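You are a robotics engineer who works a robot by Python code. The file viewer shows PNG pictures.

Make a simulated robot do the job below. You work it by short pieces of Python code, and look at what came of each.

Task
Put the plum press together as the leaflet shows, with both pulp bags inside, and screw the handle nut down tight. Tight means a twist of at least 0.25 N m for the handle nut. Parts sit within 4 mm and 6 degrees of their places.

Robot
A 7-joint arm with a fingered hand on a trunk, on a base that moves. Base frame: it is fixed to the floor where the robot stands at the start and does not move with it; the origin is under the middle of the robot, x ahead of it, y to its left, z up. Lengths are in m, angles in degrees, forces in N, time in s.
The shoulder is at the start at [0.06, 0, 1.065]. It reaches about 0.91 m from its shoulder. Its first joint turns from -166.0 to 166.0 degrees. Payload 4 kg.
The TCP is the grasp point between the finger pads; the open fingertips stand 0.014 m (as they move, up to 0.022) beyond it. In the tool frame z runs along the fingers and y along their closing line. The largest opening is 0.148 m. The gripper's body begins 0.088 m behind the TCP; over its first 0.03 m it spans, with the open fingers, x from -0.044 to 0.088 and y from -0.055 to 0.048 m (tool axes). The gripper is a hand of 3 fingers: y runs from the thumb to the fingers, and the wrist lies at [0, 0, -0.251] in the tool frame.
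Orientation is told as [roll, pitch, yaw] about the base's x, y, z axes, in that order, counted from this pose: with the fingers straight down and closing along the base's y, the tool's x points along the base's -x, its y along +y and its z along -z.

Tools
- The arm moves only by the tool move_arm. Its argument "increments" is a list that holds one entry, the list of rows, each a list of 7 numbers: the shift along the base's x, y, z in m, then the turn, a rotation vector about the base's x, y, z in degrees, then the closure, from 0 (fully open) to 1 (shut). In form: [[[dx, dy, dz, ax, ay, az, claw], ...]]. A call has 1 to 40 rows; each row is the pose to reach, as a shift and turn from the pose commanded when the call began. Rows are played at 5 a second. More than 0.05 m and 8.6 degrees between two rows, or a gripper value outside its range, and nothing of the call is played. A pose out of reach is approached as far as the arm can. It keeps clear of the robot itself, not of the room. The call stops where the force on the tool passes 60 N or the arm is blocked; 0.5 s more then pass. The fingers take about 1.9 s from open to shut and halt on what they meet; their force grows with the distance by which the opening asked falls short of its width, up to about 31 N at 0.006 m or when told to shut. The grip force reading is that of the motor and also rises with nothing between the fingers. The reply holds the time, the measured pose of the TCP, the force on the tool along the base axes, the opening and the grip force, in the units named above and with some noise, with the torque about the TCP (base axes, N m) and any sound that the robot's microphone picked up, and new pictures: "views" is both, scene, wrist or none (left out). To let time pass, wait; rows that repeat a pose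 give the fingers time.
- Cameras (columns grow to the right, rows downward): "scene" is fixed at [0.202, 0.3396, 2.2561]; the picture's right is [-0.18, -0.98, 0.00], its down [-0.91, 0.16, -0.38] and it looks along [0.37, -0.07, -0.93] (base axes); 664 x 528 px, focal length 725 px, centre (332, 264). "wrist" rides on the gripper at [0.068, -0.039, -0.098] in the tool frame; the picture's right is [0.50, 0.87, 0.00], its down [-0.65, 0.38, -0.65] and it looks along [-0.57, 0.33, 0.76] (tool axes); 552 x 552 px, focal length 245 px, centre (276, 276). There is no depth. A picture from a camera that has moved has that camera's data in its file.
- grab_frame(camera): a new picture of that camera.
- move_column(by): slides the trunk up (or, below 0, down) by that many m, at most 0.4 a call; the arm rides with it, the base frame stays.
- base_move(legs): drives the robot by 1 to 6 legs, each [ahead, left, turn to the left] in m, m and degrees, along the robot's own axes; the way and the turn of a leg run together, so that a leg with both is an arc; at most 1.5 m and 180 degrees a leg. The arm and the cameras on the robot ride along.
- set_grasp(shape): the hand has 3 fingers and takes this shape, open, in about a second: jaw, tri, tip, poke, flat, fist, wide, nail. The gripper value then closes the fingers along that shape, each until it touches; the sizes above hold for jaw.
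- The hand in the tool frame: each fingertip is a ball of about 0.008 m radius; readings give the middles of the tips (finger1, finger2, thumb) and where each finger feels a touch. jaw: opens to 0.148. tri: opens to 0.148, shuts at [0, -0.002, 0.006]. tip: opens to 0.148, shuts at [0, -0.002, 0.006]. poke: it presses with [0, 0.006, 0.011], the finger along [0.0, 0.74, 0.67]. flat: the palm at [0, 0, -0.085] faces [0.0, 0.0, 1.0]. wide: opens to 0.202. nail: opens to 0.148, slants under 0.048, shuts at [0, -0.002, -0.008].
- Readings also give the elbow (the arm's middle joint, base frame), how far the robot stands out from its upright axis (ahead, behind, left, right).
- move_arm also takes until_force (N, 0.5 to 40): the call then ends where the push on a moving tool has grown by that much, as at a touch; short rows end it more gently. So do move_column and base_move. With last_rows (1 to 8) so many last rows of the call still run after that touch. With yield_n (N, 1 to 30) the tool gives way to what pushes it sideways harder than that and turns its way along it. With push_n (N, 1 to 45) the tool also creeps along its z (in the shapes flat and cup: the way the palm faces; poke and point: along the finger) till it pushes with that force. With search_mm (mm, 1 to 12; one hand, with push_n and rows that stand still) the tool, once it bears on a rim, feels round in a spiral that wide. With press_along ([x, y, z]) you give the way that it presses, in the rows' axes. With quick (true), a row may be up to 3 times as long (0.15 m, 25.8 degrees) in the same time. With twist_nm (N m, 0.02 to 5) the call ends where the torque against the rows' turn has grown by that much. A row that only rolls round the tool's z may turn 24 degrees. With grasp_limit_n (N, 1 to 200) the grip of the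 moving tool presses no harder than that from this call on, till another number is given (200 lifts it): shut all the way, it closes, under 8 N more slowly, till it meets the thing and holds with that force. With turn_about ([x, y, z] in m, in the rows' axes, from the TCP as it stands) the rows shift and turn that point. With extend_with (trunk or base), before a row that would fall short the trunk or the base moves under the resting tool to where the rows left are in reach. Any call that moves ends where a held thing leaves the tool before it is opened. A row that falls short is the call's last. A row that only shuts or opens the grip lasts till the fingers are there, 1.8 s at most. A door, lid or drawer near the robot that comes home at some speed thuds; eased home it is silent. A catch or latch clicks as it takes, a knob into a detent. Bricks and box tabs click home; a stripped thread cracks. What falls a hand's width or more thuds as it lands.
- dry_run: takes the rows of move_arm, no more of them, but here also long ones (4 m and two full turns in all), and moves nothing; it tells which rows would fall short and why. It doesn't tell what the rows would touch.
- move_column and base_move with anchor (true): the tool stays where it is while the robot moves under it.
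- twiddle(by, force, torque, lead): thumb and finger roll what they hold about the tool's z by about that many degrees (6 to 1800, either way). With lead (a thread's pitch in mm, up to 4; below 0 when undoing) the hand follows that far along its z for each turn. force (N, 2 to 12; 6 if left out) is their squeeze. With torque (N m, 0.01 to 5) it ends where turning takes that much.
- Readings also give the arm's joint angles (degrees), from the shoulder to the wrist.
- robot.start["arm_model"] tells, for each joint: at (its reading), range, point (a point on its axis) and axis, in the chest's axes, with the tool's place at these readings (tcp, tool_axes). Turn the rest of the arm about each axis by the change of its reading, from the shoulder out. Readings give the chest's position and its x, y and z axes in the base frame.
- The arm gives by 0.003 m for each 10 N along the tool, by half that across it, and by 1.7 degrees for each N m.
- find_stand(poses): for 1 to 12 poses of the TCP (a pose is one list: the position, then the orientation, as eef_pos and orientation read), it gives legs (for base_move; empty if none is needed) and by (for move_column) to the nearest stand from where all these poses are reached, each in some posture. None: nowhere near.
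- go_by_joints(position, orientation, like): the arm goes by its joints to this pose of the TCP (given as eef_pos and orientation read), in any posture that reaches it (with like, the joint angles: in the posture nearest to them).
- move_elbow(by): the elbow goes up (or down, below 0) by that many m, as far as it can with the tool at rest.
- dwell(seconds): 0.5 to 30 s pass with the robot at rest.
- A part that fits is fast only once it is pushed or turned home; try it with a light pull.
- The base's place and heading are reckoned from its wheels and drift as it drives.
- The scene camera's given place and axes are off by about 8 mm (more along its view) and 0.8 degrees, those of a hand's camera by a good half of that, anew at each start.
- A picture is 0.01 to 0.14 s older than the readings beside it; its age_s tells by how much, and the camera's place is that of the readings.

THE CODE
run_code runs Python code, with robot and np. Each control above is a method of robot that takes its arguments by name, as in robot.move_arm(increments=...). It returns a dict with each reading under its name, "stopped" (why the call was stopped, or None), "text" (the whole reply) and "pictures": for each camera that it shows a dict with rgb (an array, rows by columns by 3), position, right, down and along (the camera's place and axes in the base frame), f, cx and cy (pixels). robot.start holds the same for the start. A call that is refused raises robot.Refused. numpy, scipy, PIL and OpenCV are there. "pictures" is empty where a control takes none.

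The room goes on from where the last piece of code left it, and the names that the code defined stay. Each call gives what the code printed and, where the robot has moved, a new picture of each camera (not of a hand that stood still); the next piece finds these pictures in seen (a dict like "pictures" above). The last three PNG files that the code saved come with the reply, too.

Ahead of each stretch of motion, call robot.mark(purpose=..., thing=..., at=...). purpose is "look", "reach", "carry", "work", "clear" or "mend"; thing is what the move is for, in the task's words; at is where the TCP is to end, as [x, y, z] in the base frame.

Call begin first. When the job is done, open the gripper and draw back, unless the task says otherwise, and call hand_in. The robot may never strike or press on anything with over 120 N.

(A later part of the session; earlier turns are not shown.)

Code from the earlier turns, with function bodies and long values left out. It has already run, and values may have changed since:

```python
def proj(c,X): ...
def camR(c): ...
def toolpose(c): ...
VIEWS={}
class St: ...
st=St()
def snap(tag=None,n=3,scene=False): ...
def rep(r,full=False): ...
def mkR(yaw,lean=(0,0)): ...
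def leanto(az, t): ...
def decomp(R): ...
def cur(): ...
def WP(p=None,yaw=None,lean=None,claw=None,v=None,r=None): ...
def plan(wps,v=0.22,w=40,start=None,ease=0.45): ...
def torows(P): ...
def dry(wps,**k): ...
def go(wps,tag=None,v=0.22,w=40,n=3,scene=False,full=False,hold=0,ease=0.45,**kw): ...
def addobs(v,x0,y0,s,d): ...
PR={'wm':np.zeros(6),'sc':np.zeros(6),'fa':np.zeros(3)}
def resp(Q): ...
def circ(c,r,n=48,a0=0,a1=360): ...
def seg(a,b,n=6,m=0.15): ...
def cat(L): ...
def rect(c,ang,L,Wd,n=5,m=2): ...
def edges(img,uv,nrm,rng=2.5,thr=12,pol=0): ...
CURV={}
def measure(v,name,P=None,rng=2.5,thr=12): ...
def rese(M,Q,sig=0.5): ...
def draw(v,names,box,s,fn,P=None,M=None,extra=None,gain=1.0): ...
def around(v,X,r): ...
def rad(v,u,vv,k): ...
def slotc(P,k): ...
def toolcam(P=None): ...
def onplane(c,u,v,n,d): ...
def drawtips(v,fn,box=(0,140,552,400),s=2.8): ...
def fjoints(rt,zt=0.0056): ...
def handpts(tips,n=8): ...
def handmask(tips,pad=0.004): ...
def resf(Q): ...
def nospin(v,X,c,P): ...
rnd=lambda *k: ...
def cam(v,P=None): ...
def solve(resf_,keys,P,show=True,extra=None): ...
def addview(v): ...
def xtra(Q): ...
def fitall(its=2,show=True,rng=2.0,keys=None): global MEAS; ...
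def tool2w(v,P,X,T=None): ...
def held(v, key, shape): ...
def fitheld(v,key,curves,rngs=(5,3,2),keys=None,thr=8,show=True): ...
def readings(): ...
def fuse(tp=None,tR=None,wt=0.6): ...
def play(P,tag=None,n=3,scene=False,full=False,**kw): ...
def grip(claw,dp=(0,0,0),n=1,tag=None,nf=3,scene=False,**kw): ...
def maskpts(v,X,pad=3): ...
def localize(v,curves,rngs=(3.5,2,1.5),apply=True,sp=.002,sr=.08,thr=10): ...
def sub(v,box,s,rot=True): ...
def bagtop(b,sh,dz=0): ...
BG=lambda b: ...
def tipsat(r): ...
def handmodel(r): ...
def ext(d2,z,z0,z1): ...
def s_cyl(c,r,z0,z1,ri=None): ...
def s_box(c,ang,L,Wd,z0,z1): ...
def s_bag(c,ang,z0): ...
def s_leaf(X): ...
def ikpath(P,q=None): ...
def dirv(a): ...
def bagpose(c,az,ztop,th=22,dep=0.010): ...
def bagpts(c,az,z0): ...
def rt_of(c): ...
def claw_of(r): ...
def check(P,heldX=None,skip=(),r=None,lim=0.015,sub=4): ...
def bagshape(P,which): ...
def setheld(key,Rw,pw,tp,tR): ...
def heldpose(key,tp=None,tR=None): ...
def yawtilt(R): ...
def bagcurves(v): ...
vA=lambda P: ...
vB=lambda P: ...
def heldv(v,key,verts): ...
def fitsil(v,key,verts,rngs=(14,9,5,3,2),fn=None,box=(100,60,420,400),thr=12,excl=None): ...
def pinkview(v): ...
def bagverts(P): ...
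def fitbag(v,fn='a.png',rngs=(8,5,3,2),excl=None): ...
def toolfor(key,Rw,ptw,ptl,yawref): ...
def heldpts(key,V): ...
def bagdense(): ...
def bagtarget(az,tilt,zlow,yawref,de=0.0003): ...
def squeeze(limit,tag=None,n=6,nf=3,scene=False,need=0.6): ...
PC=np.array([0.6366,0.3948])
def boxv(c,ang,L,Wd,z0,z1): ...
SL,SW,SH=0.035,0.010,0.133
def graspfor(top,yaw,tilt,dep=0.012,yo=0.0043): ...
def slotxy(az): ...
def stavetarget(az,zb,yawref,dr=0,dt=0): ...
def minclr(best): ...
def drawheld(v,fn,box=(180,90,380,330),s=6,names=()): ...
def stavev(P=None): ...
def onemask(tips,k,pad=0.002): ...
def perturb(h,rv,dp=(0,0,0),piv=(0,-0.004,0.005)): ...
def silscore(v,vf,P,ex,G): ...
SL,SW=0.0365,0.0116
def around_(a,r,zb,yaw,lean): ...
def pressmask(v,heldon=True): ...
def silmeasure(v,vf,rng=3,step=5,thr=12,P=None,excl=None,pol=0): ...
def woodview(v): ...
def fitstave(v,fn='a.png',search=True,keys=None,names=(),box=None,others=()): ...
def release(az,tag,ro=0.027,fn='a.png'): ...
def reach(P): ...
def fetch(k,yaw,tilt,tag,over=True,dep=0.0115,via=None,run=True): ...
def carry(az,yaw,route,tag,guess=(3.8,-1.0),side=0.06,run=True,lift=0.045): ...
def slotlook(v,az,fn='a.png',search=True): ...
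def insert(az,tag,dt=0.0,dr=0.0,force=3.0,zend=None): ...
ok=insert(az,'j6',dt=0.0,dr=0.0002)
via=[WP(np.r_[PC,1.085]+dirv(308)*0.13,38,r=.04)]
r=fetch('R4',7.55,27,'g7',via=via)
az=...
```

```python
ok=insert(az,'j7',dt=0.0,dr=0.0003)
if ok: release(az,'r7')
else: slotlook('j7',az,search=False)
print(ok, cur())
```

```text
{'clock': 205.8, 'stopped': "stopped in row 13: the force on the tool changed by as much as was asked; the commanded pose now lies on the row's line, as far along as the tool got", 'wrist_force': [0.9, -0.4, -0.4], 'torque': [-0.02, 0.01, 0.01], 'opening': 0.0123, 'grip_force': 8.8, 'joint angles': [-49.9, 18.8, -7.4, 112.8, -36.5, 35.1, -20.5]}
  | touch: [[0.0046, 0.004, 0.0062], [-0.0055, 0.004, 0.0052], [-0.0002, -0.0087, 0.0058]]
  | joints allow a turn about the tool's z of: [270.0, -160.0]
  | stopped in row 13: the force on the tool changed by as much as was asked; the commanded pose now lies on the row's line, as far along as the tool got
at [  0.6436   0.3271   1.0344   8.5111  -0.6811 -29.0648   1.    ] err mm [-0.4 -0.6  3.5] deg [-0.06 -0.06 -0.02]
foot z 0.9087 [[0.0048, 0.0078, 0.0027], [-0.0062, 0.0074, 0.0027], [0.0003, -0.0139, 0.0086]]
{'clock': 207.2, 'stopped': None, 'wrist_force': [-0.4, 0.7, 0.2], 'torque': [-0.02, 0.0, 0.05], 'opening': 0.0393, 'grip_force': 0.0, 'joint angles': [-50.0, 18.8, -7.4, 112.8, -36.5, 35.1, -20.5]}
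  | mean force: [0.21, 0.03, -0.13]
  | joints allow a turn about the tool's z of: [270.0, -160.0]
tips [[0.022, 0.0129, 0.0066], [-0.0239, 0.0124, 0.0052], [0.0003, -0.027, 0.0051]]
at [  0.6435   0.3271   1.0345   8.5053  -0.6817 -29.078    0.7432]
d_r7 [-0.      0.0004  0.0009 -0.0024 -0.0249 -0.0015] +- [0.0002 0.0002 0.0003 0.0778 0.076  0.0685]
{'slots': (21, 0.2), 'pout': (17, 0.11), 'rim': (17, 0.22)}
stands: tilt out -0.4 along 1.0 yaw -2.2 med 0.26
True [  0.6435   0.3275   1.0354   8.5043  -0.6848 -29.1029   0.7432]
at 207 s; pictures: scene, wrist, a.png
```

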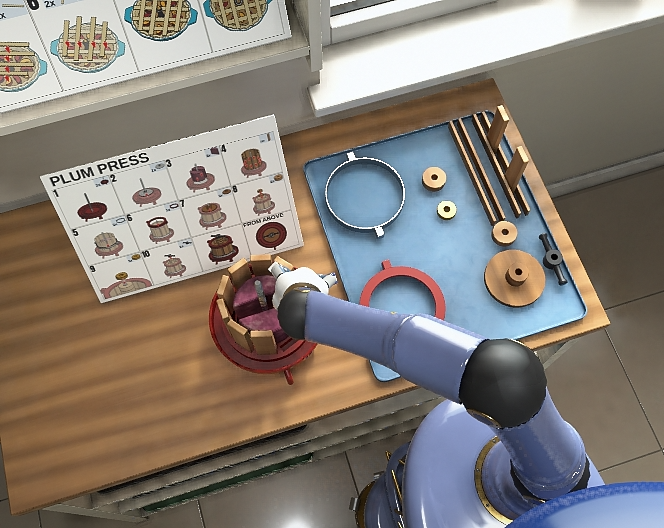

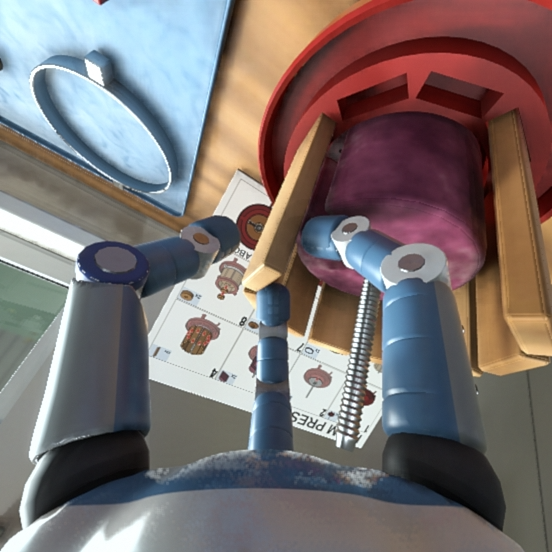

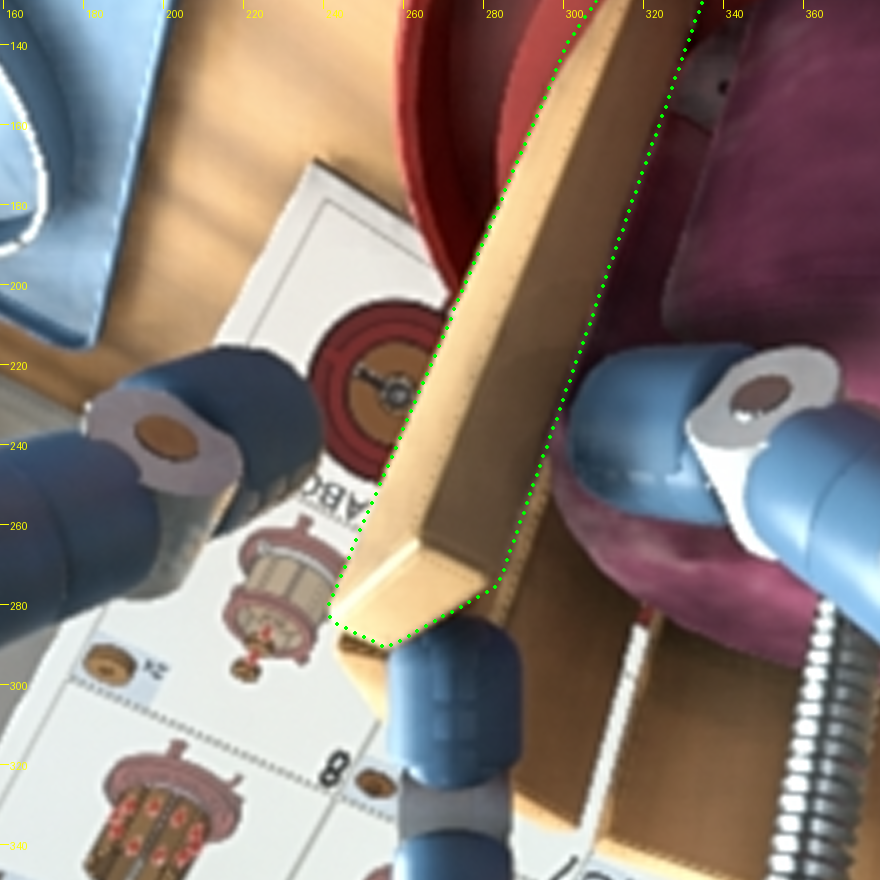

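```python
via=[WP(np.r_[PC,1.085]+dirv(288)*0.13,8,r=.04)]
r=fetch('R3',7.55,16,'g8',via=via)
if r is not None:
    az=244.25
    o=carry(az,-26,[(275,0.18),(248,0.115)],'i8',guess=(4.2,-0.5),side=0.07)
```

```text
clear: {'stR3/f2': (7.6, 17.5), 't316/f2': (1.1, 0.0), 't280/f1': (1.4, 1.5)} rows 20
reach 0.635
every row is in reach
{'clock': 211.5, 'stopped': None, 'wrist_force': [-0.7, -0.5, -0.6], 'torque': [0.0, 0.02, 0.01], 'opening': 0.0448, 'grip_force': 0.1, 'joint angles': [19.9, 58.5, -2.1, 46.0, 8.9, 60.6, -115.0]}
  | joints allow a turn about the tool's z of: [300.0, -70.0]
at [  0.941   -0.1262   0.9923   7.6397   2.1166 -15.9584   0.7027] err mm [ 0.5  0.  -0.5] deg [ 0.09  0.01 -0.1 ]
{'clock': 213.8, 'stopped': None, 'wrist_force': [0.9, 0.4, 0.3], 'torque': [0.0, 0.02, 0.0], 'opening': 0.0141, 'grip_force': 9.1, 'joint angles': [19.9, 58.4, -2.1, 46.1, 8.9, 60.6, -115.0]}
  | mean force: [0.03, 0.2, 0.0]
  | touch: [[0.0044, 0.002, 0.0031], [-0.0027, 0.001, 0.0052], [0.0001, -0.0143, 0.0052]]
  | joints allow a turn about the tool's z of: [300.0, -70.0]
tips [[0.007, 0.0049, 0.004], [-0.0064, 0.0054, 0.0047], [-0.0007, -0.0181, 0.0049]]
at [  0.9411  -0.1262   0.9922   7.6708   2.1048 -16.0097   1.    ]
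clear: {'slotring/held': (5.5, 20.0), 'rim/held': (14.9, 16.5), 'bagN/held': (6.1, 20.0), 't280/f2': (10.3, 20.0), 't280/held': (4.9, 20.0)} rows 21
reach 0.642
every row is in reach
{'clock': 218.8, 'stopped': None, 'wrist_force': [1.1, 0.2, 0.0], 'torque': [0.0, -0.01, 0.0], 'opening': 0.0131, 'grip_force': 9.3, 'joint angles': [-51.0, 24.4, -7.6, 95.3, -15.7, 61.8, -5.0]}
  | touch: [-, [-0.002, 0.002, 0.0051], [0.0, -0.0128, 0.0057]]
  | joints allow a turn about the tool's z of: [240.0, -180.0]
at [  0.607    0.3384   1.0582 -26.3731 -11.0217 -12.9235   1.    ] err mm [-0.1  0.2  0.1] deg [-0.03 -0.03  0.06]
[[0.007, 0.0049, 0.004], [-0.0051, 0.0048, 0.0038], [0.0, -0.0181, 0.0061]]
stave fit n [94, 17] med 0.20 hv [-0.0041 -0.0072 -0.0052] axis in tool [-15.6  -4. ] foot in tool [0.0321 0.0022 0.1224] yaw 0.3
d_i8 [-0.0001  0.0003  0.0006 -0.0123 -0.0072 -0.0273] +- [0.0002 0.0002 0.0003 0.0729 0.0778 0.0717]
{'slots': (14, 0.12), 'pout': (16, 0.12), 'rim': (39, 0.12)}
slot 244: {'dr': 0.4, 'dt': 1.5, 'z': 6.4, 'yaw': -0.4, 'tr': -0.0, 'tt': -0.7}
at 219 s; pictures: scene, wrist, a.png
```

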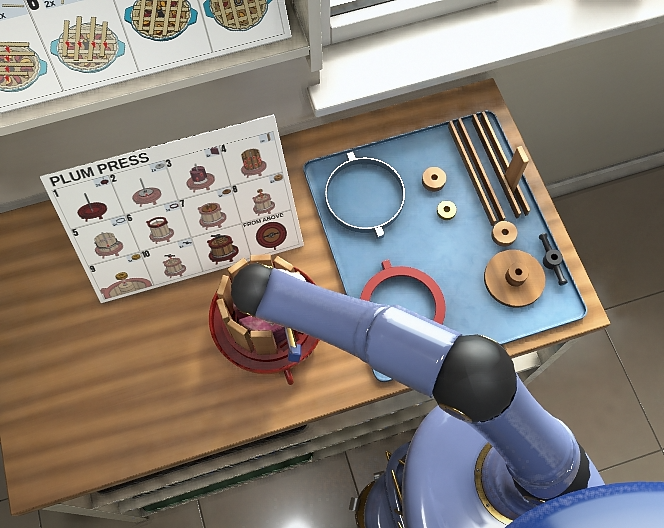

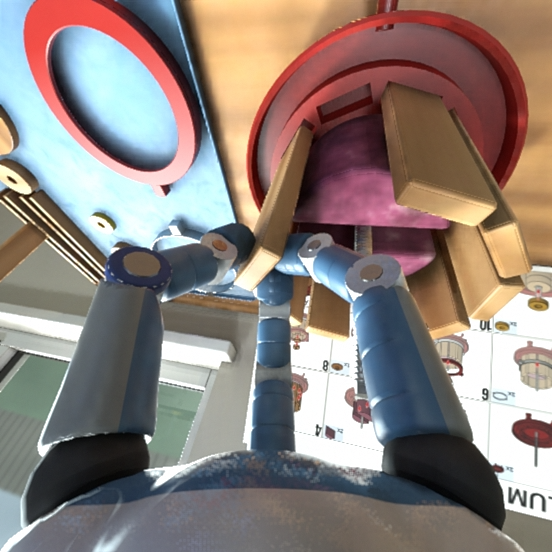

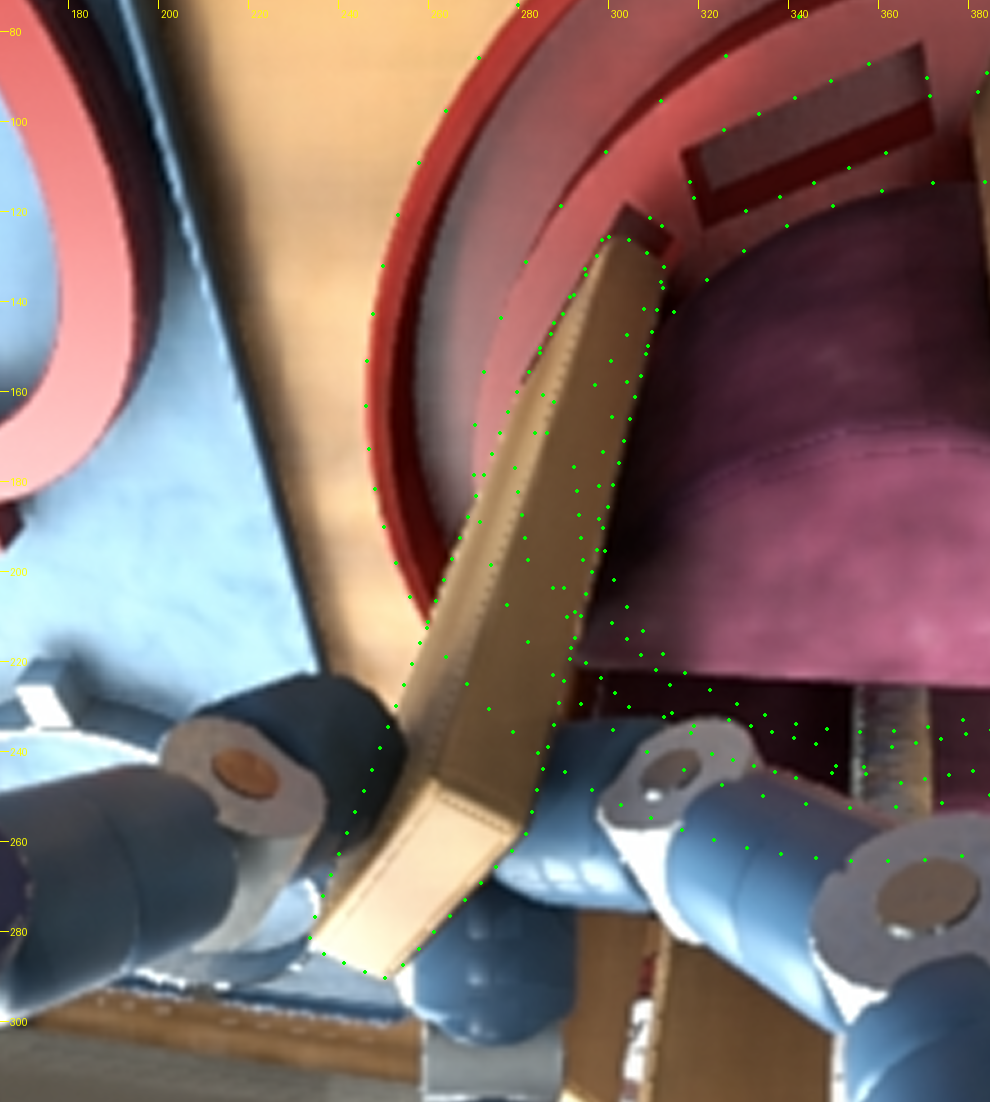

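```python
ok=insert(az,'j8',dt=0.0,dr=0.0)
if ok: release(az,'r8')
else: slotlook('j8',az,search=False)
print(ok, cur())
```

```text
{'clock': 221.8, 'stopped': "stopped in row 12: the force on the tool changed by as much as was asked; the commanded pose now lies on the row's line, as far along as the tool got", 'wrist_force': [1.3, -0.1, 1.3], 'torque': [-0.01, 0.0, 0.02], 'opening': 0.0136, 'grip_force': 9.1, 'joint angles': [-50.5, 26.0, -7.3, 97.1, -15.6, 58.3, -4.7]}
  | touch: [-, -, [-0.0005, -0.0133, 0.0054]]
  | joints allow a turn about the tool's z of: [240.0, -180.0]
  | stopped in row 12: the force on the tool changed by as much as was asked; the commanded pose now lies on the row's line, as far along as the tool got
at [  0.6073   0.3387   1.0354 -26.1232 -10.6884 -12.4681   1.    ] err mm [ 0.4 -0.3  3.8] deg [-0.14 -0.07 -0.04]
foot z 0.9090 [[0.0057, 0.0051, 0.004], [-0.0051, 0.0048, 0.0038], [0.0, -0.0181, 0.0061]]
{'clock': 223.2, 'stopped': None, 'wrist_force': [-0.2, 0.8, -0.1], 'torque': [-0.01, -0.01, -0.01], 'opening': 0.0365, 'grip_force': 0.1, 'joint angles': [-50.5, 26.0, -7.3, 97.1, -15.6, 58.3, -4.7]}
  | mean force: [0.16, -0.36, 0.44]
  | joints allow a turn about the tool's z of: [240.0, -180.0]
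tips [[0.0232, 0.0133, 0.0064], [-0.0228, 0.0123, 0.0058], [-0.0002, -0.0272, 0.0066]]
at [  0.6073   0.3387   1.0354 -26.1246 -10.6841 -12.4615   0.7432]
d_r8 [-0.0004  0.0003  0.     -0.0105 -0.011  -0.0102] +- [0.0002 0.0002 0.0002 0.0718 0.0776 0.0732]
{'slots': (9, 0.16), 'pout': (17, 0.11), 'rim': (39, 0.13)}
stands: tilt out -0.1 along 0.1 yaw -0.6 med 0.52
True [  0.6069   0.3389   1.0354 -26.1347 -10.6968 -12.4706   0.7432]
at 224 s; pictures: scene, wrist, a.png
```

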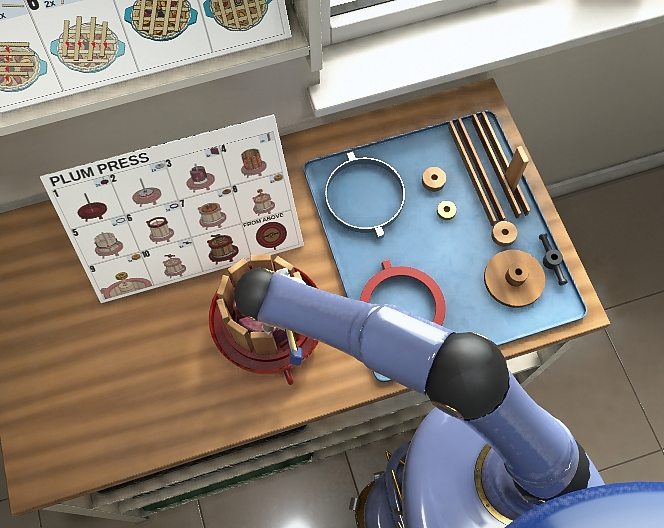

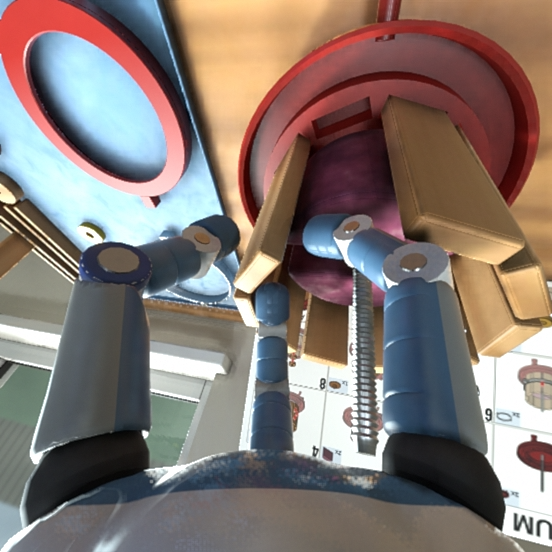

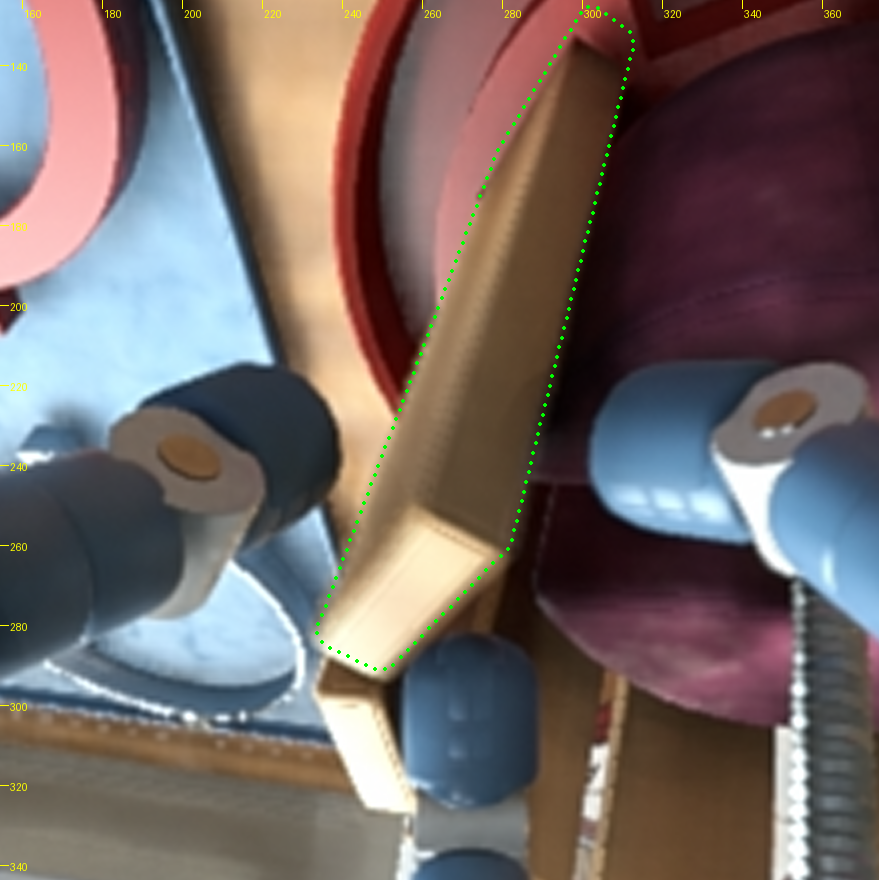

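```python
via=[WP(np.r_[PC,1.085]+dirv(262)*0.125,-20,r=.04)]
r=fetch('R1',7.55,0,'g9',via=via,dep=0.011)
if r is not None:
    az=208.25
    o=carry(az,-62,[(255,0.17),(222,0.135),(208.25,0.115)],'i9',guess=(4.0,-0.7),side=0.05,run=False)
```

```text
clear: {'stR1/f2': (8.6, 17.0), 't172/f1': (0.1, 0.0), 't280/f2': (2.1, 0.0), 't244/f1': (6.2, 1.25)} rows 20
reach 0.617
every row is in reach
{'clock': 228.1, 'stopped': None, 'wrist_force': [0.2, 0.5, -0.1], 'torque': [0.0, -0.02, 0.02], 'opening': 0.0425, 'grip_force': 0.0, 'joint angles': [17.9, 51.7, -8.0, 57.7, 6.7, 71.2, -115.6]}
  | joints allow a turn about the tool's z of: [310.0, -70.0]
at [ 0.8451 -0.1388  0.9933  7.532   0.032   0.18    0.7027] err mm [-0.3 -0.1 -0.3] deg [-0.02  0.03  0.18]
{'clock': 230.2, 'stopped': None, 'wrist_force': [0.7, 0.1, 0.8], 'torque': [-0.05, 0.0, -0.01], 'opening': 0.0132, 'grip_force': 8.9, 'joint angles': [17.8, 51.7, -8.0, 57.7, 6.7, 71.2, -115.6]}
  | mean force: [-0.02, 0.03, 0.17]
  | touch: [[0.0065, 0.0023, 0.0035], [-0.008, 0.0021, 0.0039], [-0.0001, -0.0104, 0.0065]]
  | joints allow a turn about the tool's z of: [310.0, -70.0]
tips [[0.0073, 0.0077, 0.0043], [-0.0085, 0.0082, 0.0039], [0.0001, -0.0153, 0.0066]]
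at [ 0.8451 -0.1388  0.9931  7.524   0.0063  0.2513  1.    ]
clear: {'slotring/held': (5.5, 21.0), 'rim/held': (14.9, 17.25), 'bagN/held': (6.2, 21.0), 't172/f1': (7.4, 21.0), 't172/held': (4.9, 21.0), 't244/f2': (8.2, 21.0), 't244/held': (4.9, 21.0)} rows 22
reach 0.622
every row is in reach
at 230 s; pictures: scene, wrist
```

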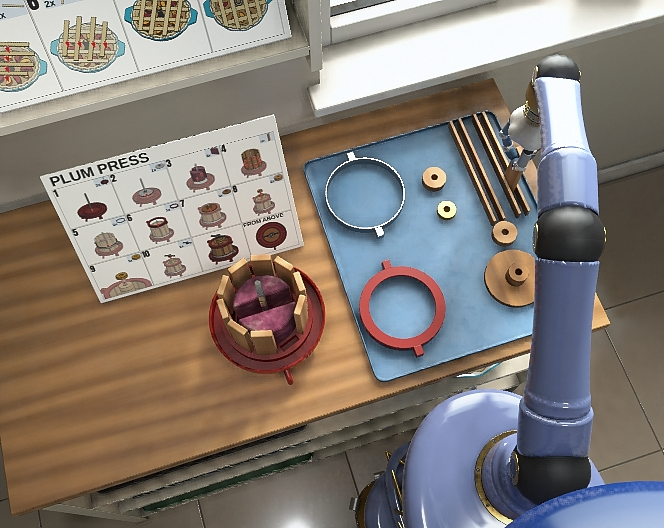

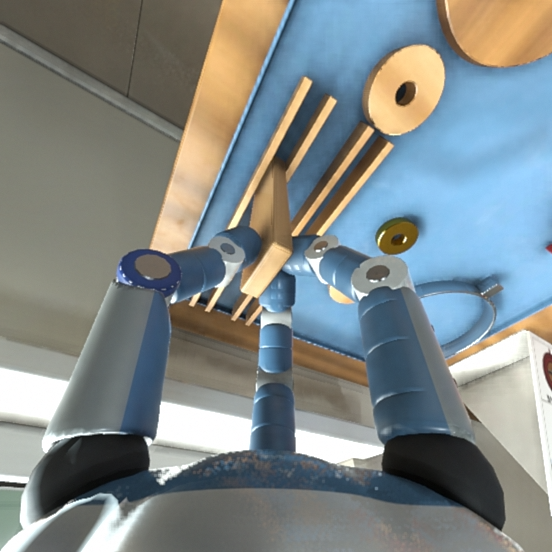

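```python
st.hv0[1]+=0.003
o=carry(az,-62,[(255,0.17),(222,0.135),(208.25,0.115)],'i9',guess=(4.0,-0.7),side=0.05)
```

```text
clear: {'slotring/held': (5.5, 21.0), 'rim/held': (14.9, 17.25), 'bagN/held': (6.2, 21.0), 't172/f1': (6.4, 21.0), 't172/held': (4.9, 21.0), 't244/f2': (7.2, 21.0), 't244/held': (4.9, 21.0)} rows 22
reach 0.622
every row is in reach
{'clock': 235.4, 'stopped': None, 'wrist_force': [-0.7, -0.4, 0.0], 'torque': [-0.01, -0.03, 0.03], 'opening': 0.0123, 'grip_force': 8.6, 'joint angles': [-46.8, 26.6, -8.6, 89.7, 4.7, 68.0, 15.7]}
  | touch: [[0.005, 0.0027, 0.0044], [-0.0049, 0.0029, 0.0041], [-0.0009, -0.0097, 0.006]]
  | joints allow a turn about the tool's z of: [200.0, -240.0]
at [  0.5778   0.3637   1.059  -61.7449  -2.4535   3.26     1.    ] err mm [0.3 0.1 0.1] deg [0.01 0.06 0.07]
[[0.0052, 0.0074, 0.0029], [-0.0069, 0.007, 0.0022], [0.0004, -0.0143, 0.0069]]
stave fit n [45, 19] med 0.19 hv [-0.0016 -0.0048 -0.0055] axis in tool [-0.3 -5.6] foot in tool [-0.0009  0.0083  0.1269] yaw -0.5
d_i9 [ 0.001  -0.0002  0.0001 -0.0117 -0.0058 -0.004 ] +- [0.0002 0.0002 0.0004 0.0772 0.0785 0.0797]
{'slots': (5, 0.07), 'pout': (15, 0.21), 'rim': (33, 0.09)}
slot 208: {'dr': -3.5, 'dt': 2.6, 'z': 5.9, 'yaw': -0.5, 'tr': 1.6, 'tt': -0.4}
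at 235 s; pictures: scene, wrist, a.png
```

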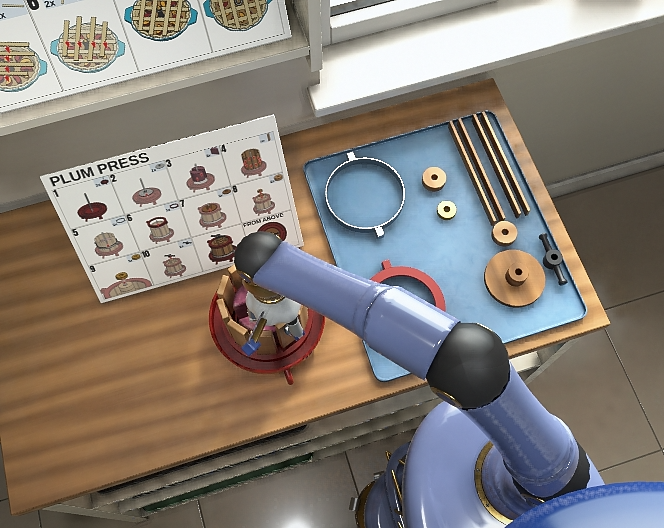

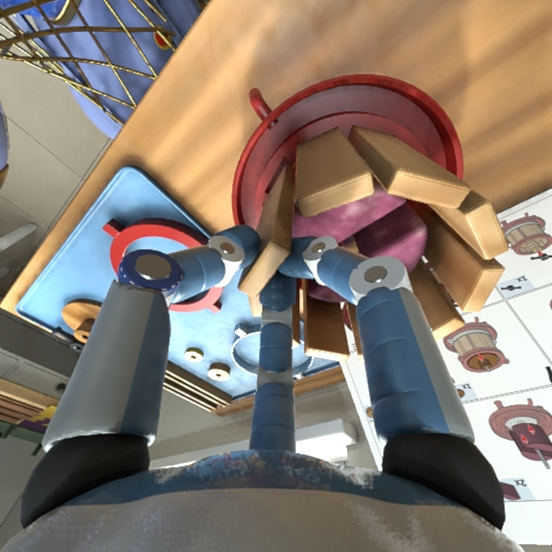

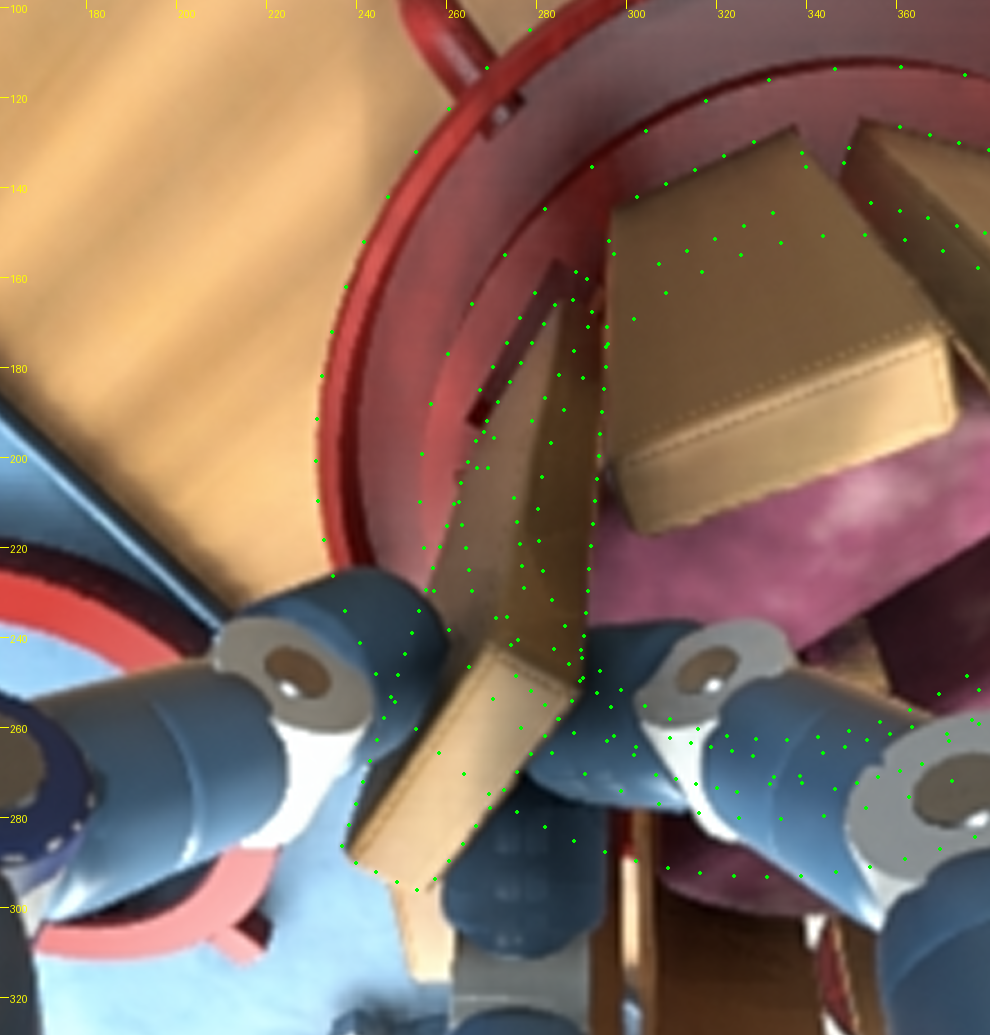

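```python
from PIL import Image, ImageDraw
v='i9';print(VIEWS[v].keys())
img=VIEWS[v]['rgb'].astype(float)
x0,y0,x1,y1=250,140,315,215;s=14
c=img[y0:y1,x0:x1]
import cv2
ratio=(c[...,1]+2)/(c[...,0]+2)
a=np.clip((c-20)/(130-20),0,1)**.8*255
b=np.clip((ratio-.25)/(.8-.25),0,1)*255
A=cv2.resize(a.astype(np.uint8),None,fx=s,fy=s,interpolation=cv2.INTER_CUBIC);B=cv2.resize(np.dstack([b]*3).astype(np.uint8),None,fx=s,fy=s,interpolation=cv2.INTER_CUBIC)
pw,Rw=heldpose('hv')
corn=np.array([[sx*SL/2,sy*SW/2,-SH] for sx,sy in[(1,1),(1,-1),(-1,-1),(-1,1)]])
u=proj(cam(v),corn@Rw.T+pw);ut=proj(cam(v),(corn*[1,1,0])@Rw.T+pw)
print(u)
for I in(A,B):
    for q,t in zip(u,ut):
        p0=((q-[x0,y0]+.5)*s).astype(int);p1=((t-[x0,y0]+.5)*s).astype(int)
        cv2.circle(I,tuple(map(int,p0)),4,(0,255,0),-1)
        for f in np.linspace(0,1,25): cv2.circle(I,tuple(map(int,p0+(p1-p0)*f)),2,(0,255,0),-1)
    for q in proj(cam(v),CURV['slots']['f'](PR)): cv2.circle(I,tuple(map(int,(q-[x0,y0]+.5)*s)),2,(0,255,255),-1)
Image.fromarray(np.hstack([A,B])).save('a.png')
```

```text
dict_keys(['position', 'right', 'down', 'along', 'f', 'cx', 'cy', 'age_s', 'rgb', 'tp', 'tR', 'tips', 'kind', 'cam_p', 'hm', 'mask'])
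[[275.9797 204.0221]
 [265.5747 197.6866]
 [285.8592 162.9309]
 [296.9842 170.3465]]
Traceback (most recent call last):
  File "code89", line 20, in <module>
    for q in proj(cam(v),CURV['slots']['f'](PR)): cv2.circle(I,tuple(map(int,(q-[x0,y0]+.5)*s)),2,(0,255,255),-1)
                                                               ~~~~~^^^^^^^^^^^^^^^^^^^^^^^^^^^
TypeError: only length-1 arrays can be converted to Python scalars
at 235 s; pictures: none, as the robot has not moved
```

```python
A=cv2.resize(a.astype(np.uint8),None,fx=s,fy=s,interpolation=cv2.INTER_CUBIC);B=cv2.resize(np.dstack([b]*3).astype(np.uint8),None,fx=s,fy=s,interpolation=cv2.INTER_CUBIC)
sl=CURV['slots']['f'](PR);print(type(sl),len(sl))
sl=sl[0] if isinstance(sl,tuple) else sl
for I in(A,B):
    for q,t in zip(u,ut):
        p0=((q-[x0,y0]+.5)*s).astype(int);p1=((t-[x0,y0]+.5)*s).astype(int)
        cv2.circle(I,tuple(map(int,p0)),4,(0,255,0),-1)
        for f in np.linspace(0,1,25): cv2.circle(I,tuple(map(int,p0+(p1-p0)*f)),2,(0,255,0),-1)
    for q in proj(cam(v),np.asarray(sl).reshape(-1,3)): cv2.circle(I,tuple(map(int,(q-[x0,y0]+.5)*s)),2,(0,255,255),-1)
Image.fromarray(np.hstack([A,B])).save('a.png')
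```

```text
<class 'tuple'> 2
at 235 s; pictures: a.png
```

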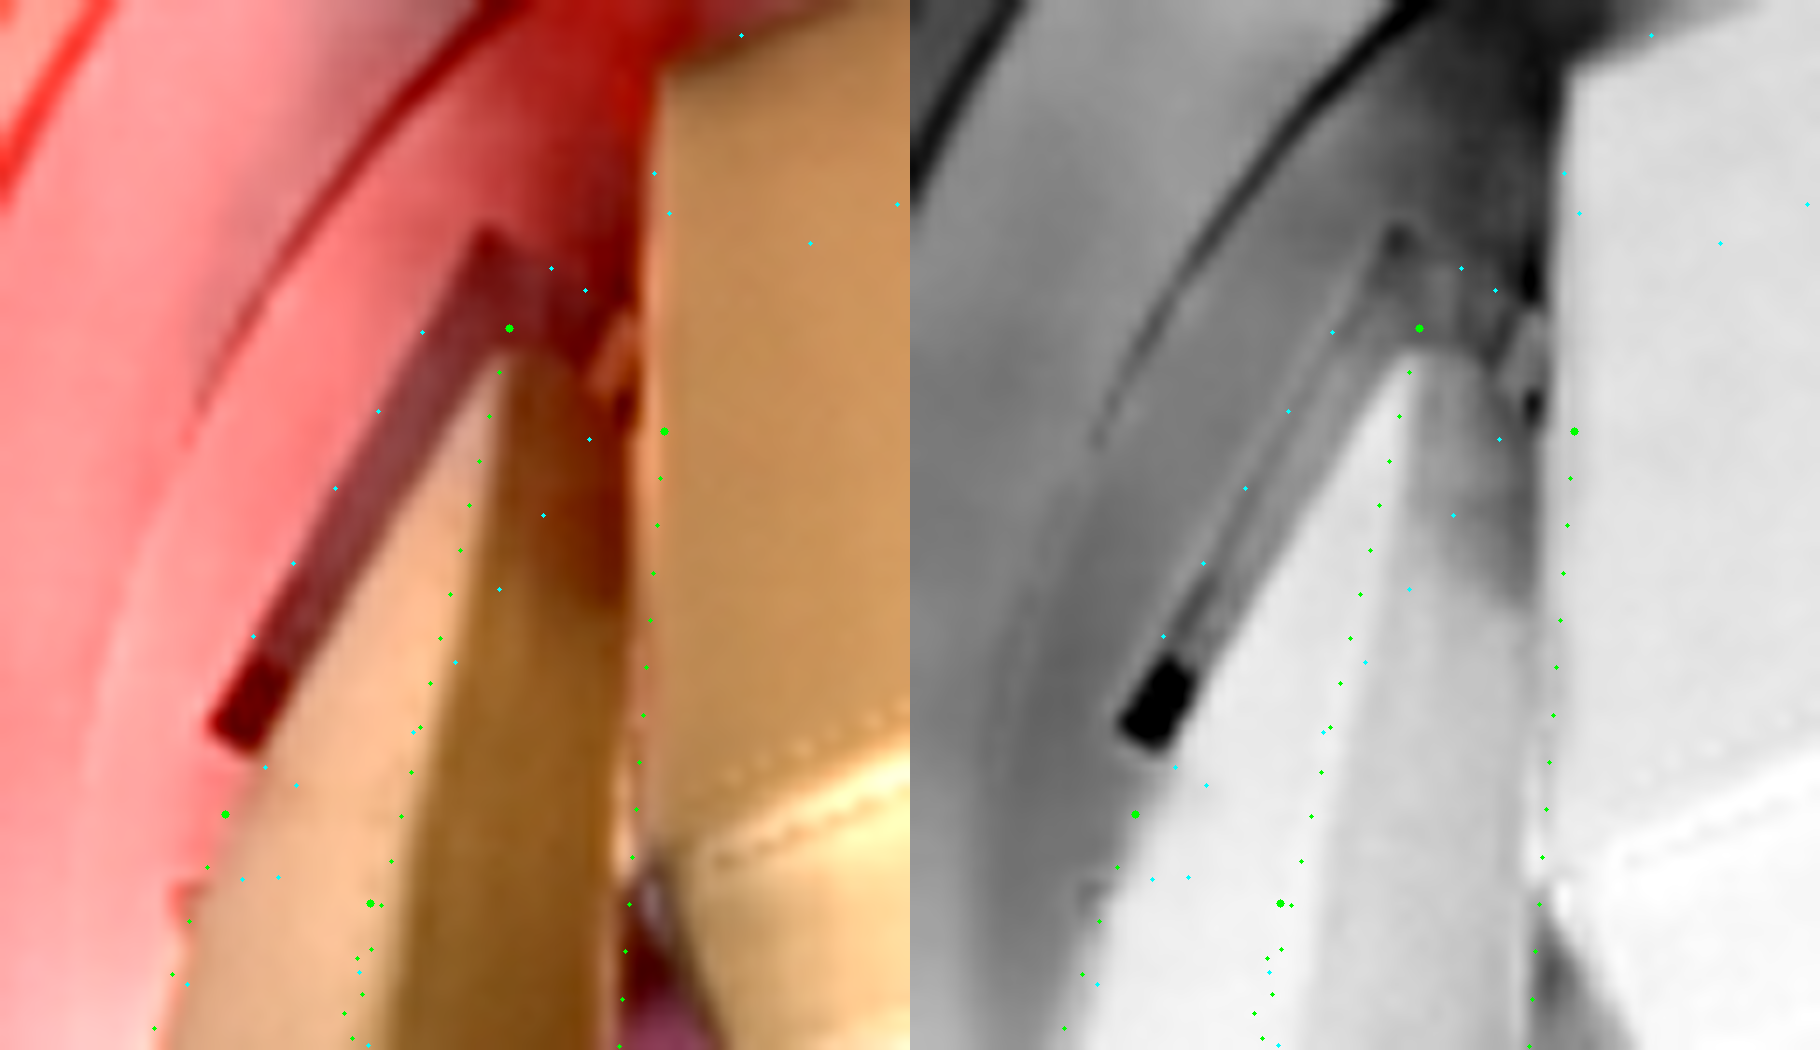

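```python
ok=insert(az,'j9',dt=0.0,dr=0.0001)
if ok: release(az,'r9',ro=0.026)
else: slotlook('j9',az,search=False)
print(ok, cur())
```

```text
{'clock': 238.4, 'stopped': "stopped in row 12: the force on the tool changed by as much as was asked; the commanded pose now lies on the row's line, as far along as the tool got", 'wrist_force': [-0.1, -0.3, -0.7], 'torque': [-0.07, 0.01, 0.02], 'opening': 0.013, 'grip_force': 9.0, 'joint angles': [-46.2, 29.1, -7.9, 90.2, 5.3, 66.4, 14.6]}
  | touch: [[0.0037, 0.0037, 0.0052], [-0.0052, 0.0039, 0.0056], [-0.0002, -0.0103, 0.006]]
  | joints allow a turn about the tool's z of: [200.0, -240.0]
  | stopped in row 12: the force on the tool changed by as much as was asked; the commanded pose now lies on the row's line, as far along as the tool got
at [  0.5776   0.365    1.0353 -60.9411  -3.0402   4.5027   1.    ] err mm [-0.3 -0.   3. ] deg [ 0.27 -0.09 -0.29]
foot z 0.9082 [[0.006, 0.0079, 0.0028], [-0.0066, 0.0074, 0.0027], [0.0004, -0.0143, 0.0069]]
{'clock': 239.8, 'stopped': None, 'wrist_force': [0.8, -0.2, 1.2], 'torque': [-0.05, -0.01, -0.01], 'opening': 0.0353, 'grip_force': 0.1, 'joint angles': [-46.2, 29.1, -7.9, 90.2, 5.4, 66.4, 14.6]}
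  | mean force: [-0.03, -0.07, 0.48]
  | joints allow a turn about the tool's z of: [200.0, -240.0]
tips [[0.0221, 0.013, 0.0064], [-0.022, 0.0134, 0.0057], [-0.0006, -0.0265, 0.0058]]
at [  0.5776   0.3651   1.0353 -60.9427  -3.0444   4.5083   0.7568]
d_r9 [-0.0003 -0.0001 -0.     -0.0126  0.0109  0.0004] +- [0.0002 0.0002 0.0004 0.0777 0.0786 0.0798]
{'pout': (17, 0.2), 'rim': (31, 0.06)}
stands: tilt out -0.8 along 0.1 yaw 0.0 med 0.27
True [  0.5773   0.365    1.0353 -60.9425  -3.057    4.5191   0.7568]
at 240 s; pictures: scene, wrist, a.png
```

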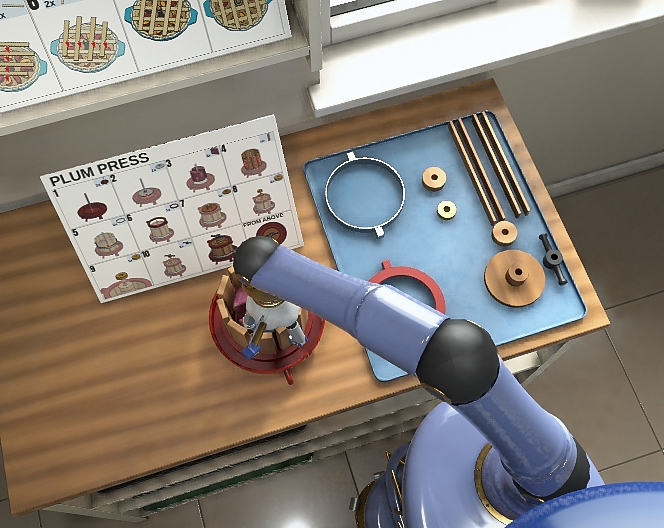

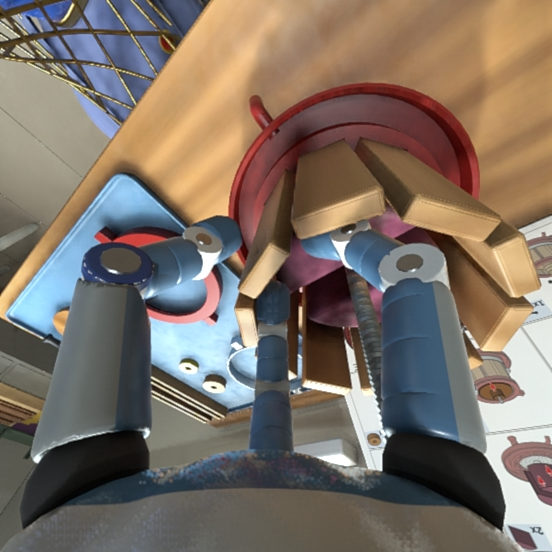

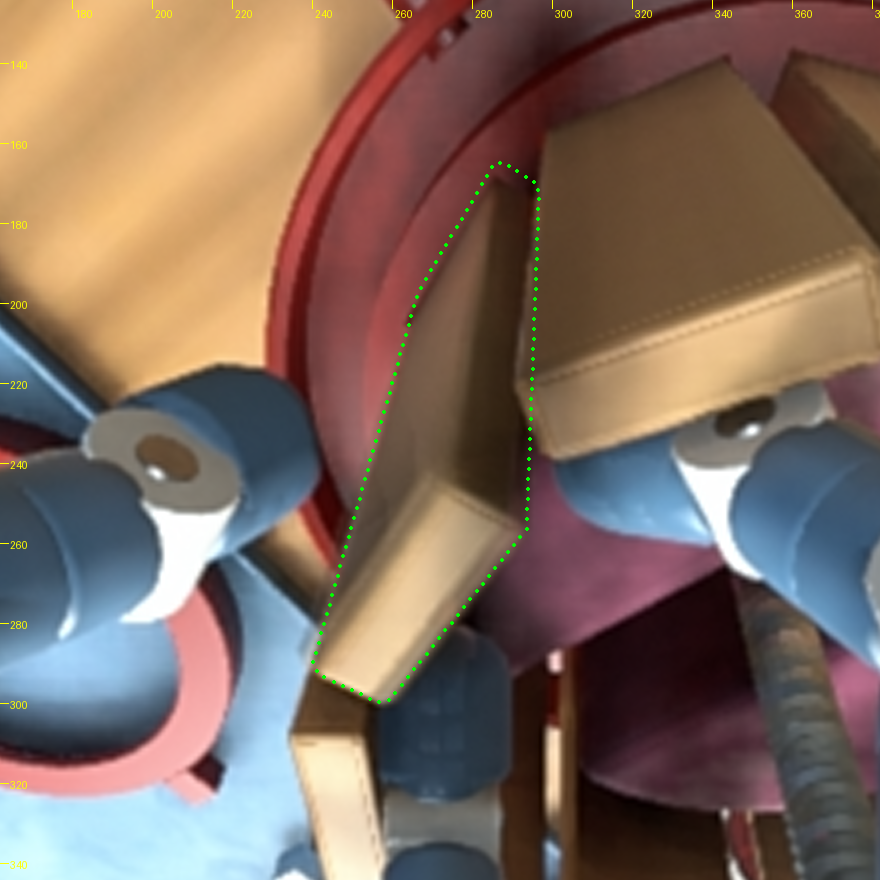

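```python
print([k for k in VIEWS])
for k in PR:
    if not k.startswith('d_'): print(k,np.round(PR[k],4))
print(list(CURV.keys()))
```

```text
['w0', 's0', 'w1', 'w1_s', 'w2', 'w2_s', 'w3', 'w3_s', 'w4', 'w4_s', 'w5', 'w5_s', 'w6', 'w7', 'w8', 'w8_s', 'w9', 'w9_s', 'w10', 'w11', 'w12', 'w13', 'w13_s', 'w14', 'w14_s', 'w15', 'w16', 'w17', 'w17_s', 'w17p', 'w18', 'w18_s', 'w18p', 'w19', 'w19p', 'w20', 'w20_s', 'w20p', 'w21', 'w21_s', 'w22', 'w23', 'w23_s', 'w23p', 'w24', 'w24_s', 'w24p', 'w25', 'w25p', 'w25b', 'w25bp', 'w26', 'w26_s', 'w26p', 'p0', 'p0_s', 'g0', 'h0', 'i0', 'i0_s', 'i0b', 'h0w', 'i0w', 'i0bw', 'j0', 'j0w', 'r0', 'g1a', 'g1', 'i1', 'i1_s', 'i1w', 'j1', 'r1', 'g2a', 'g2', 'i2', 'i2_s', 'i2w', 'j2', 'r2', 'g3a', 'g3', 'i3', 'i3_s', 'i3w', 'j3', 'r3', 'g4a', 'g4', 'i4', 'i4_s', 'i4w', 'j4', 'r4', 'g5a', 'g5', 'i5', 'i5_s', 'i5w', 'j5', 'r5', 'g6a', 'g6', 'i6', 'i6_s', 'i6w', 'j6', 'r6', 'g7a', 'g7', 'i7', 'i7_s', 'i7w', 'j7', 'r7', 'g8a', 'g8', 'i8', 'i8_s', 'i8w', 'j8', 'r8', 'g9a', 'g9', 'i9', 'i9_s', 'i9w', 'j9', 'r9']
wm [ 0.0016  0.002  -0.0004  0.1888 -0.1236 -0.0194]
sc [ 0.0088 -0.0012 -0.0269 -0.6354 -0.3308  0.2855]
fa [ 0.0015  0.0007 -0.0881]
p_blockA [ 0.7383 -0.104   0.882 ]
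p_blockB [0.8865 0.0079 0.8813]
p_hoopear_f [0.9685 0.1696 0.8811]
p_hoopear_n [0.7852 0.1461 0.8799]
p_nut [ 0.665  -0.1832  0.8899]
p_plate [ 0.6416 -0.0995  0.9062]
p_ringear_f [0.7117 0.1467 0.8817]
p_ringear_n [0.529  0.1224 0.8821]
p_spin_bot [0.6363 0.3963 0.9079]
p_spin_top [0.6363 0.3938 1.1035]
p_stL0 [ 0.7894 -0.0951  0.9987]
p_stL1 [ 0.8381 -0.0888  0.9986]
p_stL2 [ 0.8867 -0.0824  0.9984]
p_stL3 [ 0.9354 -0.0759  0.9982]
p_stL4 [ 0.9836 -0.0694  0.9985]
p_stR0 [ 0.796  -0.1488  0.9996]
p_stR1 [ 0.8457 -0.143   0.9982]
p_strainer [0.88   0.1584 0.8815]
p_washer [ 0.8122 -0.0017  0.8753]
press [  0.6367   0.3949   0.9261 172.2469]
slot [0.0699 0.0375 0.0126]
pring [0.0592 0.0859]
prim [0.1096 0.9238]
r_blockA [0.0248 0.0065]
r_blockB [0.0248 0.0063]
r_washer [0.0195 0.0067]
r_nut [0.0165 0.0062]
r_plate [0.0193 0.0065]
ring [0.6205 0.1346 0.8834]
r_ring [0.0834 0.0652]
disk [0.8797 0.158  0.8683 0.055 ]
pdisk [0.8767 0.0593]
hoop [0.877  0.1545 0.8815]
r_hoop [0.0825 0.0795]
hoopb [0.865]
hs [ 0.0018  0.0008  0.0152 -0.6186  0.0415 -0.    ]
hsr [0.0102 0.0072 0.0163]
bagsh [0.0557 0.0133 0.8672]
bagA [  0.7684  -0.0118   0.9488 185.4864]
bagB [  0.6048  -0.0266   0.9484 106.9839]
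seat [0.6349 0.3943 0.9138]
hb [  0.0037   0.0308  -0.0049  16.6823  14.627  -89.6417]
bagm [0.0557 0.0126 0.0835 0.0035]
stsz [0.0358 0.0109 0.9992]
sL0 [ 0.7905 -0.0954  7.3372]
sR0 [ 0.7974 -0.1495  7.7128]
sL1 [ 0.8389 -0.0889  8.1004]
sR1 [ 0.846  -0.143   8.8844]
sL2 [ 0.8875 -0.0825  7.5506]
sR2 [ 0.8942 -0.1366  7.1981]
sL3 [ 0.9358 -0.076   7.8608]
sR3 [ 0.9426 -0.1303  7.5542]
sL4 [ 0.9843 -0.0697  7.7464]
sR4 [ 0.9914 -0.1241  7.9975]
hv [  -0.0016   -0.0048   -0.0055   -0.4695   -8.7956 -179.2427]
stm [0.0367 0.0117 0.133  0.0015]
dv [-0.      0.     -0.      0.0016  0.0093  0.0044]
T64 [  0.667    0.4578 154.25  ]
tl [-0.2578  0.7335  0.0261]
T100 [  0.6242   0.4636 190.25  ]
prim2 [0.106 0.928]
T136 [  0.5861   0.4431 226.25  ]
T172 [  0.5673   0.4042 262.25  ]
T28 [  0.6982   0.4279 118.25  ]
T352 [  0.7059   0.3854 442.25  ]
T316 [  0.6871   0.3465 406.25  ]
T280 [  0.649   0.326 370.25 ]
T244 [  0.6062   0.3318 334.25  ]
T208 [  0.575    0.3617 298.25  ]
['slots', 'pin', 'pout', 'blockA_o', 'blockA_i', 'blockB_o', 'blockB_i', 'washer_o', 'washer_i', 'nut_o', 'nut_i', 'plate_o', 'plate_i', 'ring_i', 'ring_o', 'disk', 'pdisk', 'hoop_o', 'hoop_i', 'hoop_b', 'hs_d', 'hs_n', 'hs_h', 'hs_i', 'bagA_arc', 'bagA_ch', 'bagA_barc', 'bagA_bch', 'bagB_arc', 'bagB_ch', 'bagB_barc', 'bagB_bch', 'seat', 'hb_arc', 'hb_ch', 'hb_barc', 'hb_bch', 'hb_e1', 'hb_e2', 'sil_s0_140430920675264', 'sil_s0_140430920675424', 'sil_w0_140430920675264', 'sil_w0_140430920675424', 'sil_w2_140430920675264', 'sil_w2_140430920675424', 'sil_w14_140430920675424', 'sil_w3_140430920675264', 'sil_w17_140430920676544', 'sil_w17p_140430920676384', 'sil_w17_140430920676224', 'sil_w18p_140430920803936', 'sil_w18_140430920803776', 'sil_w19p_140430920664384', 'sil_w19_140430920664224', 'sil_w20p_140430920664704',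 'sil_w20_140430920456512', 'sil_w23p_140430920465152', 'sil_w23_140430920794656', 'sil_w24p_140430920506784', 'sil_w24_140430920552096', 'sil_w25p_140430920556416', 'sil_w25_140430920556256', 'sil_w25bp_140430920561856', 'sil_w25b_140430920561696', 'sil_w26p_140430920562496', 'sil_w26_140430920561216', 'topL0', 'topR0', 'topL1', 'topR1', 'topL2', 'topR2', 'topL3', 'topR3', 'topL4', 'topR4', 'sil_h0_140430920501344', 'sil_h0_140430920501984', 'sil_h0_140430920502144', 'sil_i0_140430920450272', 'sil_i0_140430920458112', 'sil_i0b_140430919923680', 'sil_i0b_140430919925600', 'sil_h0w_140430920499584', 'sil_h0_140430920499584', 'sil_i0w_140430920236256', 'sil_i0_140430920236256', 'sil_i0bw_140430920236576', 'sil_i0b_140430920236576', 'sil_i0b_140430920668864', 'sil_j0w_140430920666464', 'sil_j0_140430920666464', 'sil_j0_140430918420736', 'T64', 'sil_r0_140430920664864', 'sil_i1w_140430920503584', 'sil_i1_140430920503584', 'sil_i1_140430920458592', 'T100', 'sil_r1_140430920797696', 'sil_i2w_140430920809376', 'sil_i2_140430920809376', 'sil_i2_140430918420896', 'rim', 'rim2', 'T136', 'sil_r2_140430918432256', 'sil_i3w_140430918426176', 'sil_i3_140430918426176', 'sil_i3_140430918425376', 'T172', 'sil_r3_140430920552256', 'sil_i4w_140430920804736', 'sil_i4_140430920804736', 'sil_i4_140430920558176', 'T28', 'sil_r4_140430920460512', 'sil_i5w_140430920558496', 'sil_i5_140430920558496', 'sil_i5_140430918753536', 'T352', 'sil_r5_140430920450752', 'sil_i6w_140430920462912', 'sil_i6_140430920462912', 'sil_i6_140430920799616', 'T316', 'sil_r6_140430920549216', 'sil_i7w_140430920557376', 'sil_i7_140430920557376', 'sil_i7_140430918433216', 'T280', 'sil_r7_140430918750336', 'sil_i8w_140430918421696', 'sil_i8_140430918421696', 'sil_i8_140430918421376', 'T244', 'sil_r8_140430920558976', 'sil_i9w_140430920801216',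 'sil_i9_140430920801216', 'sil_i9_140430920463392', 'T208', 'sil_r9_140430920455872']
at 240 s; pictures: none, as the robot has not moved
```

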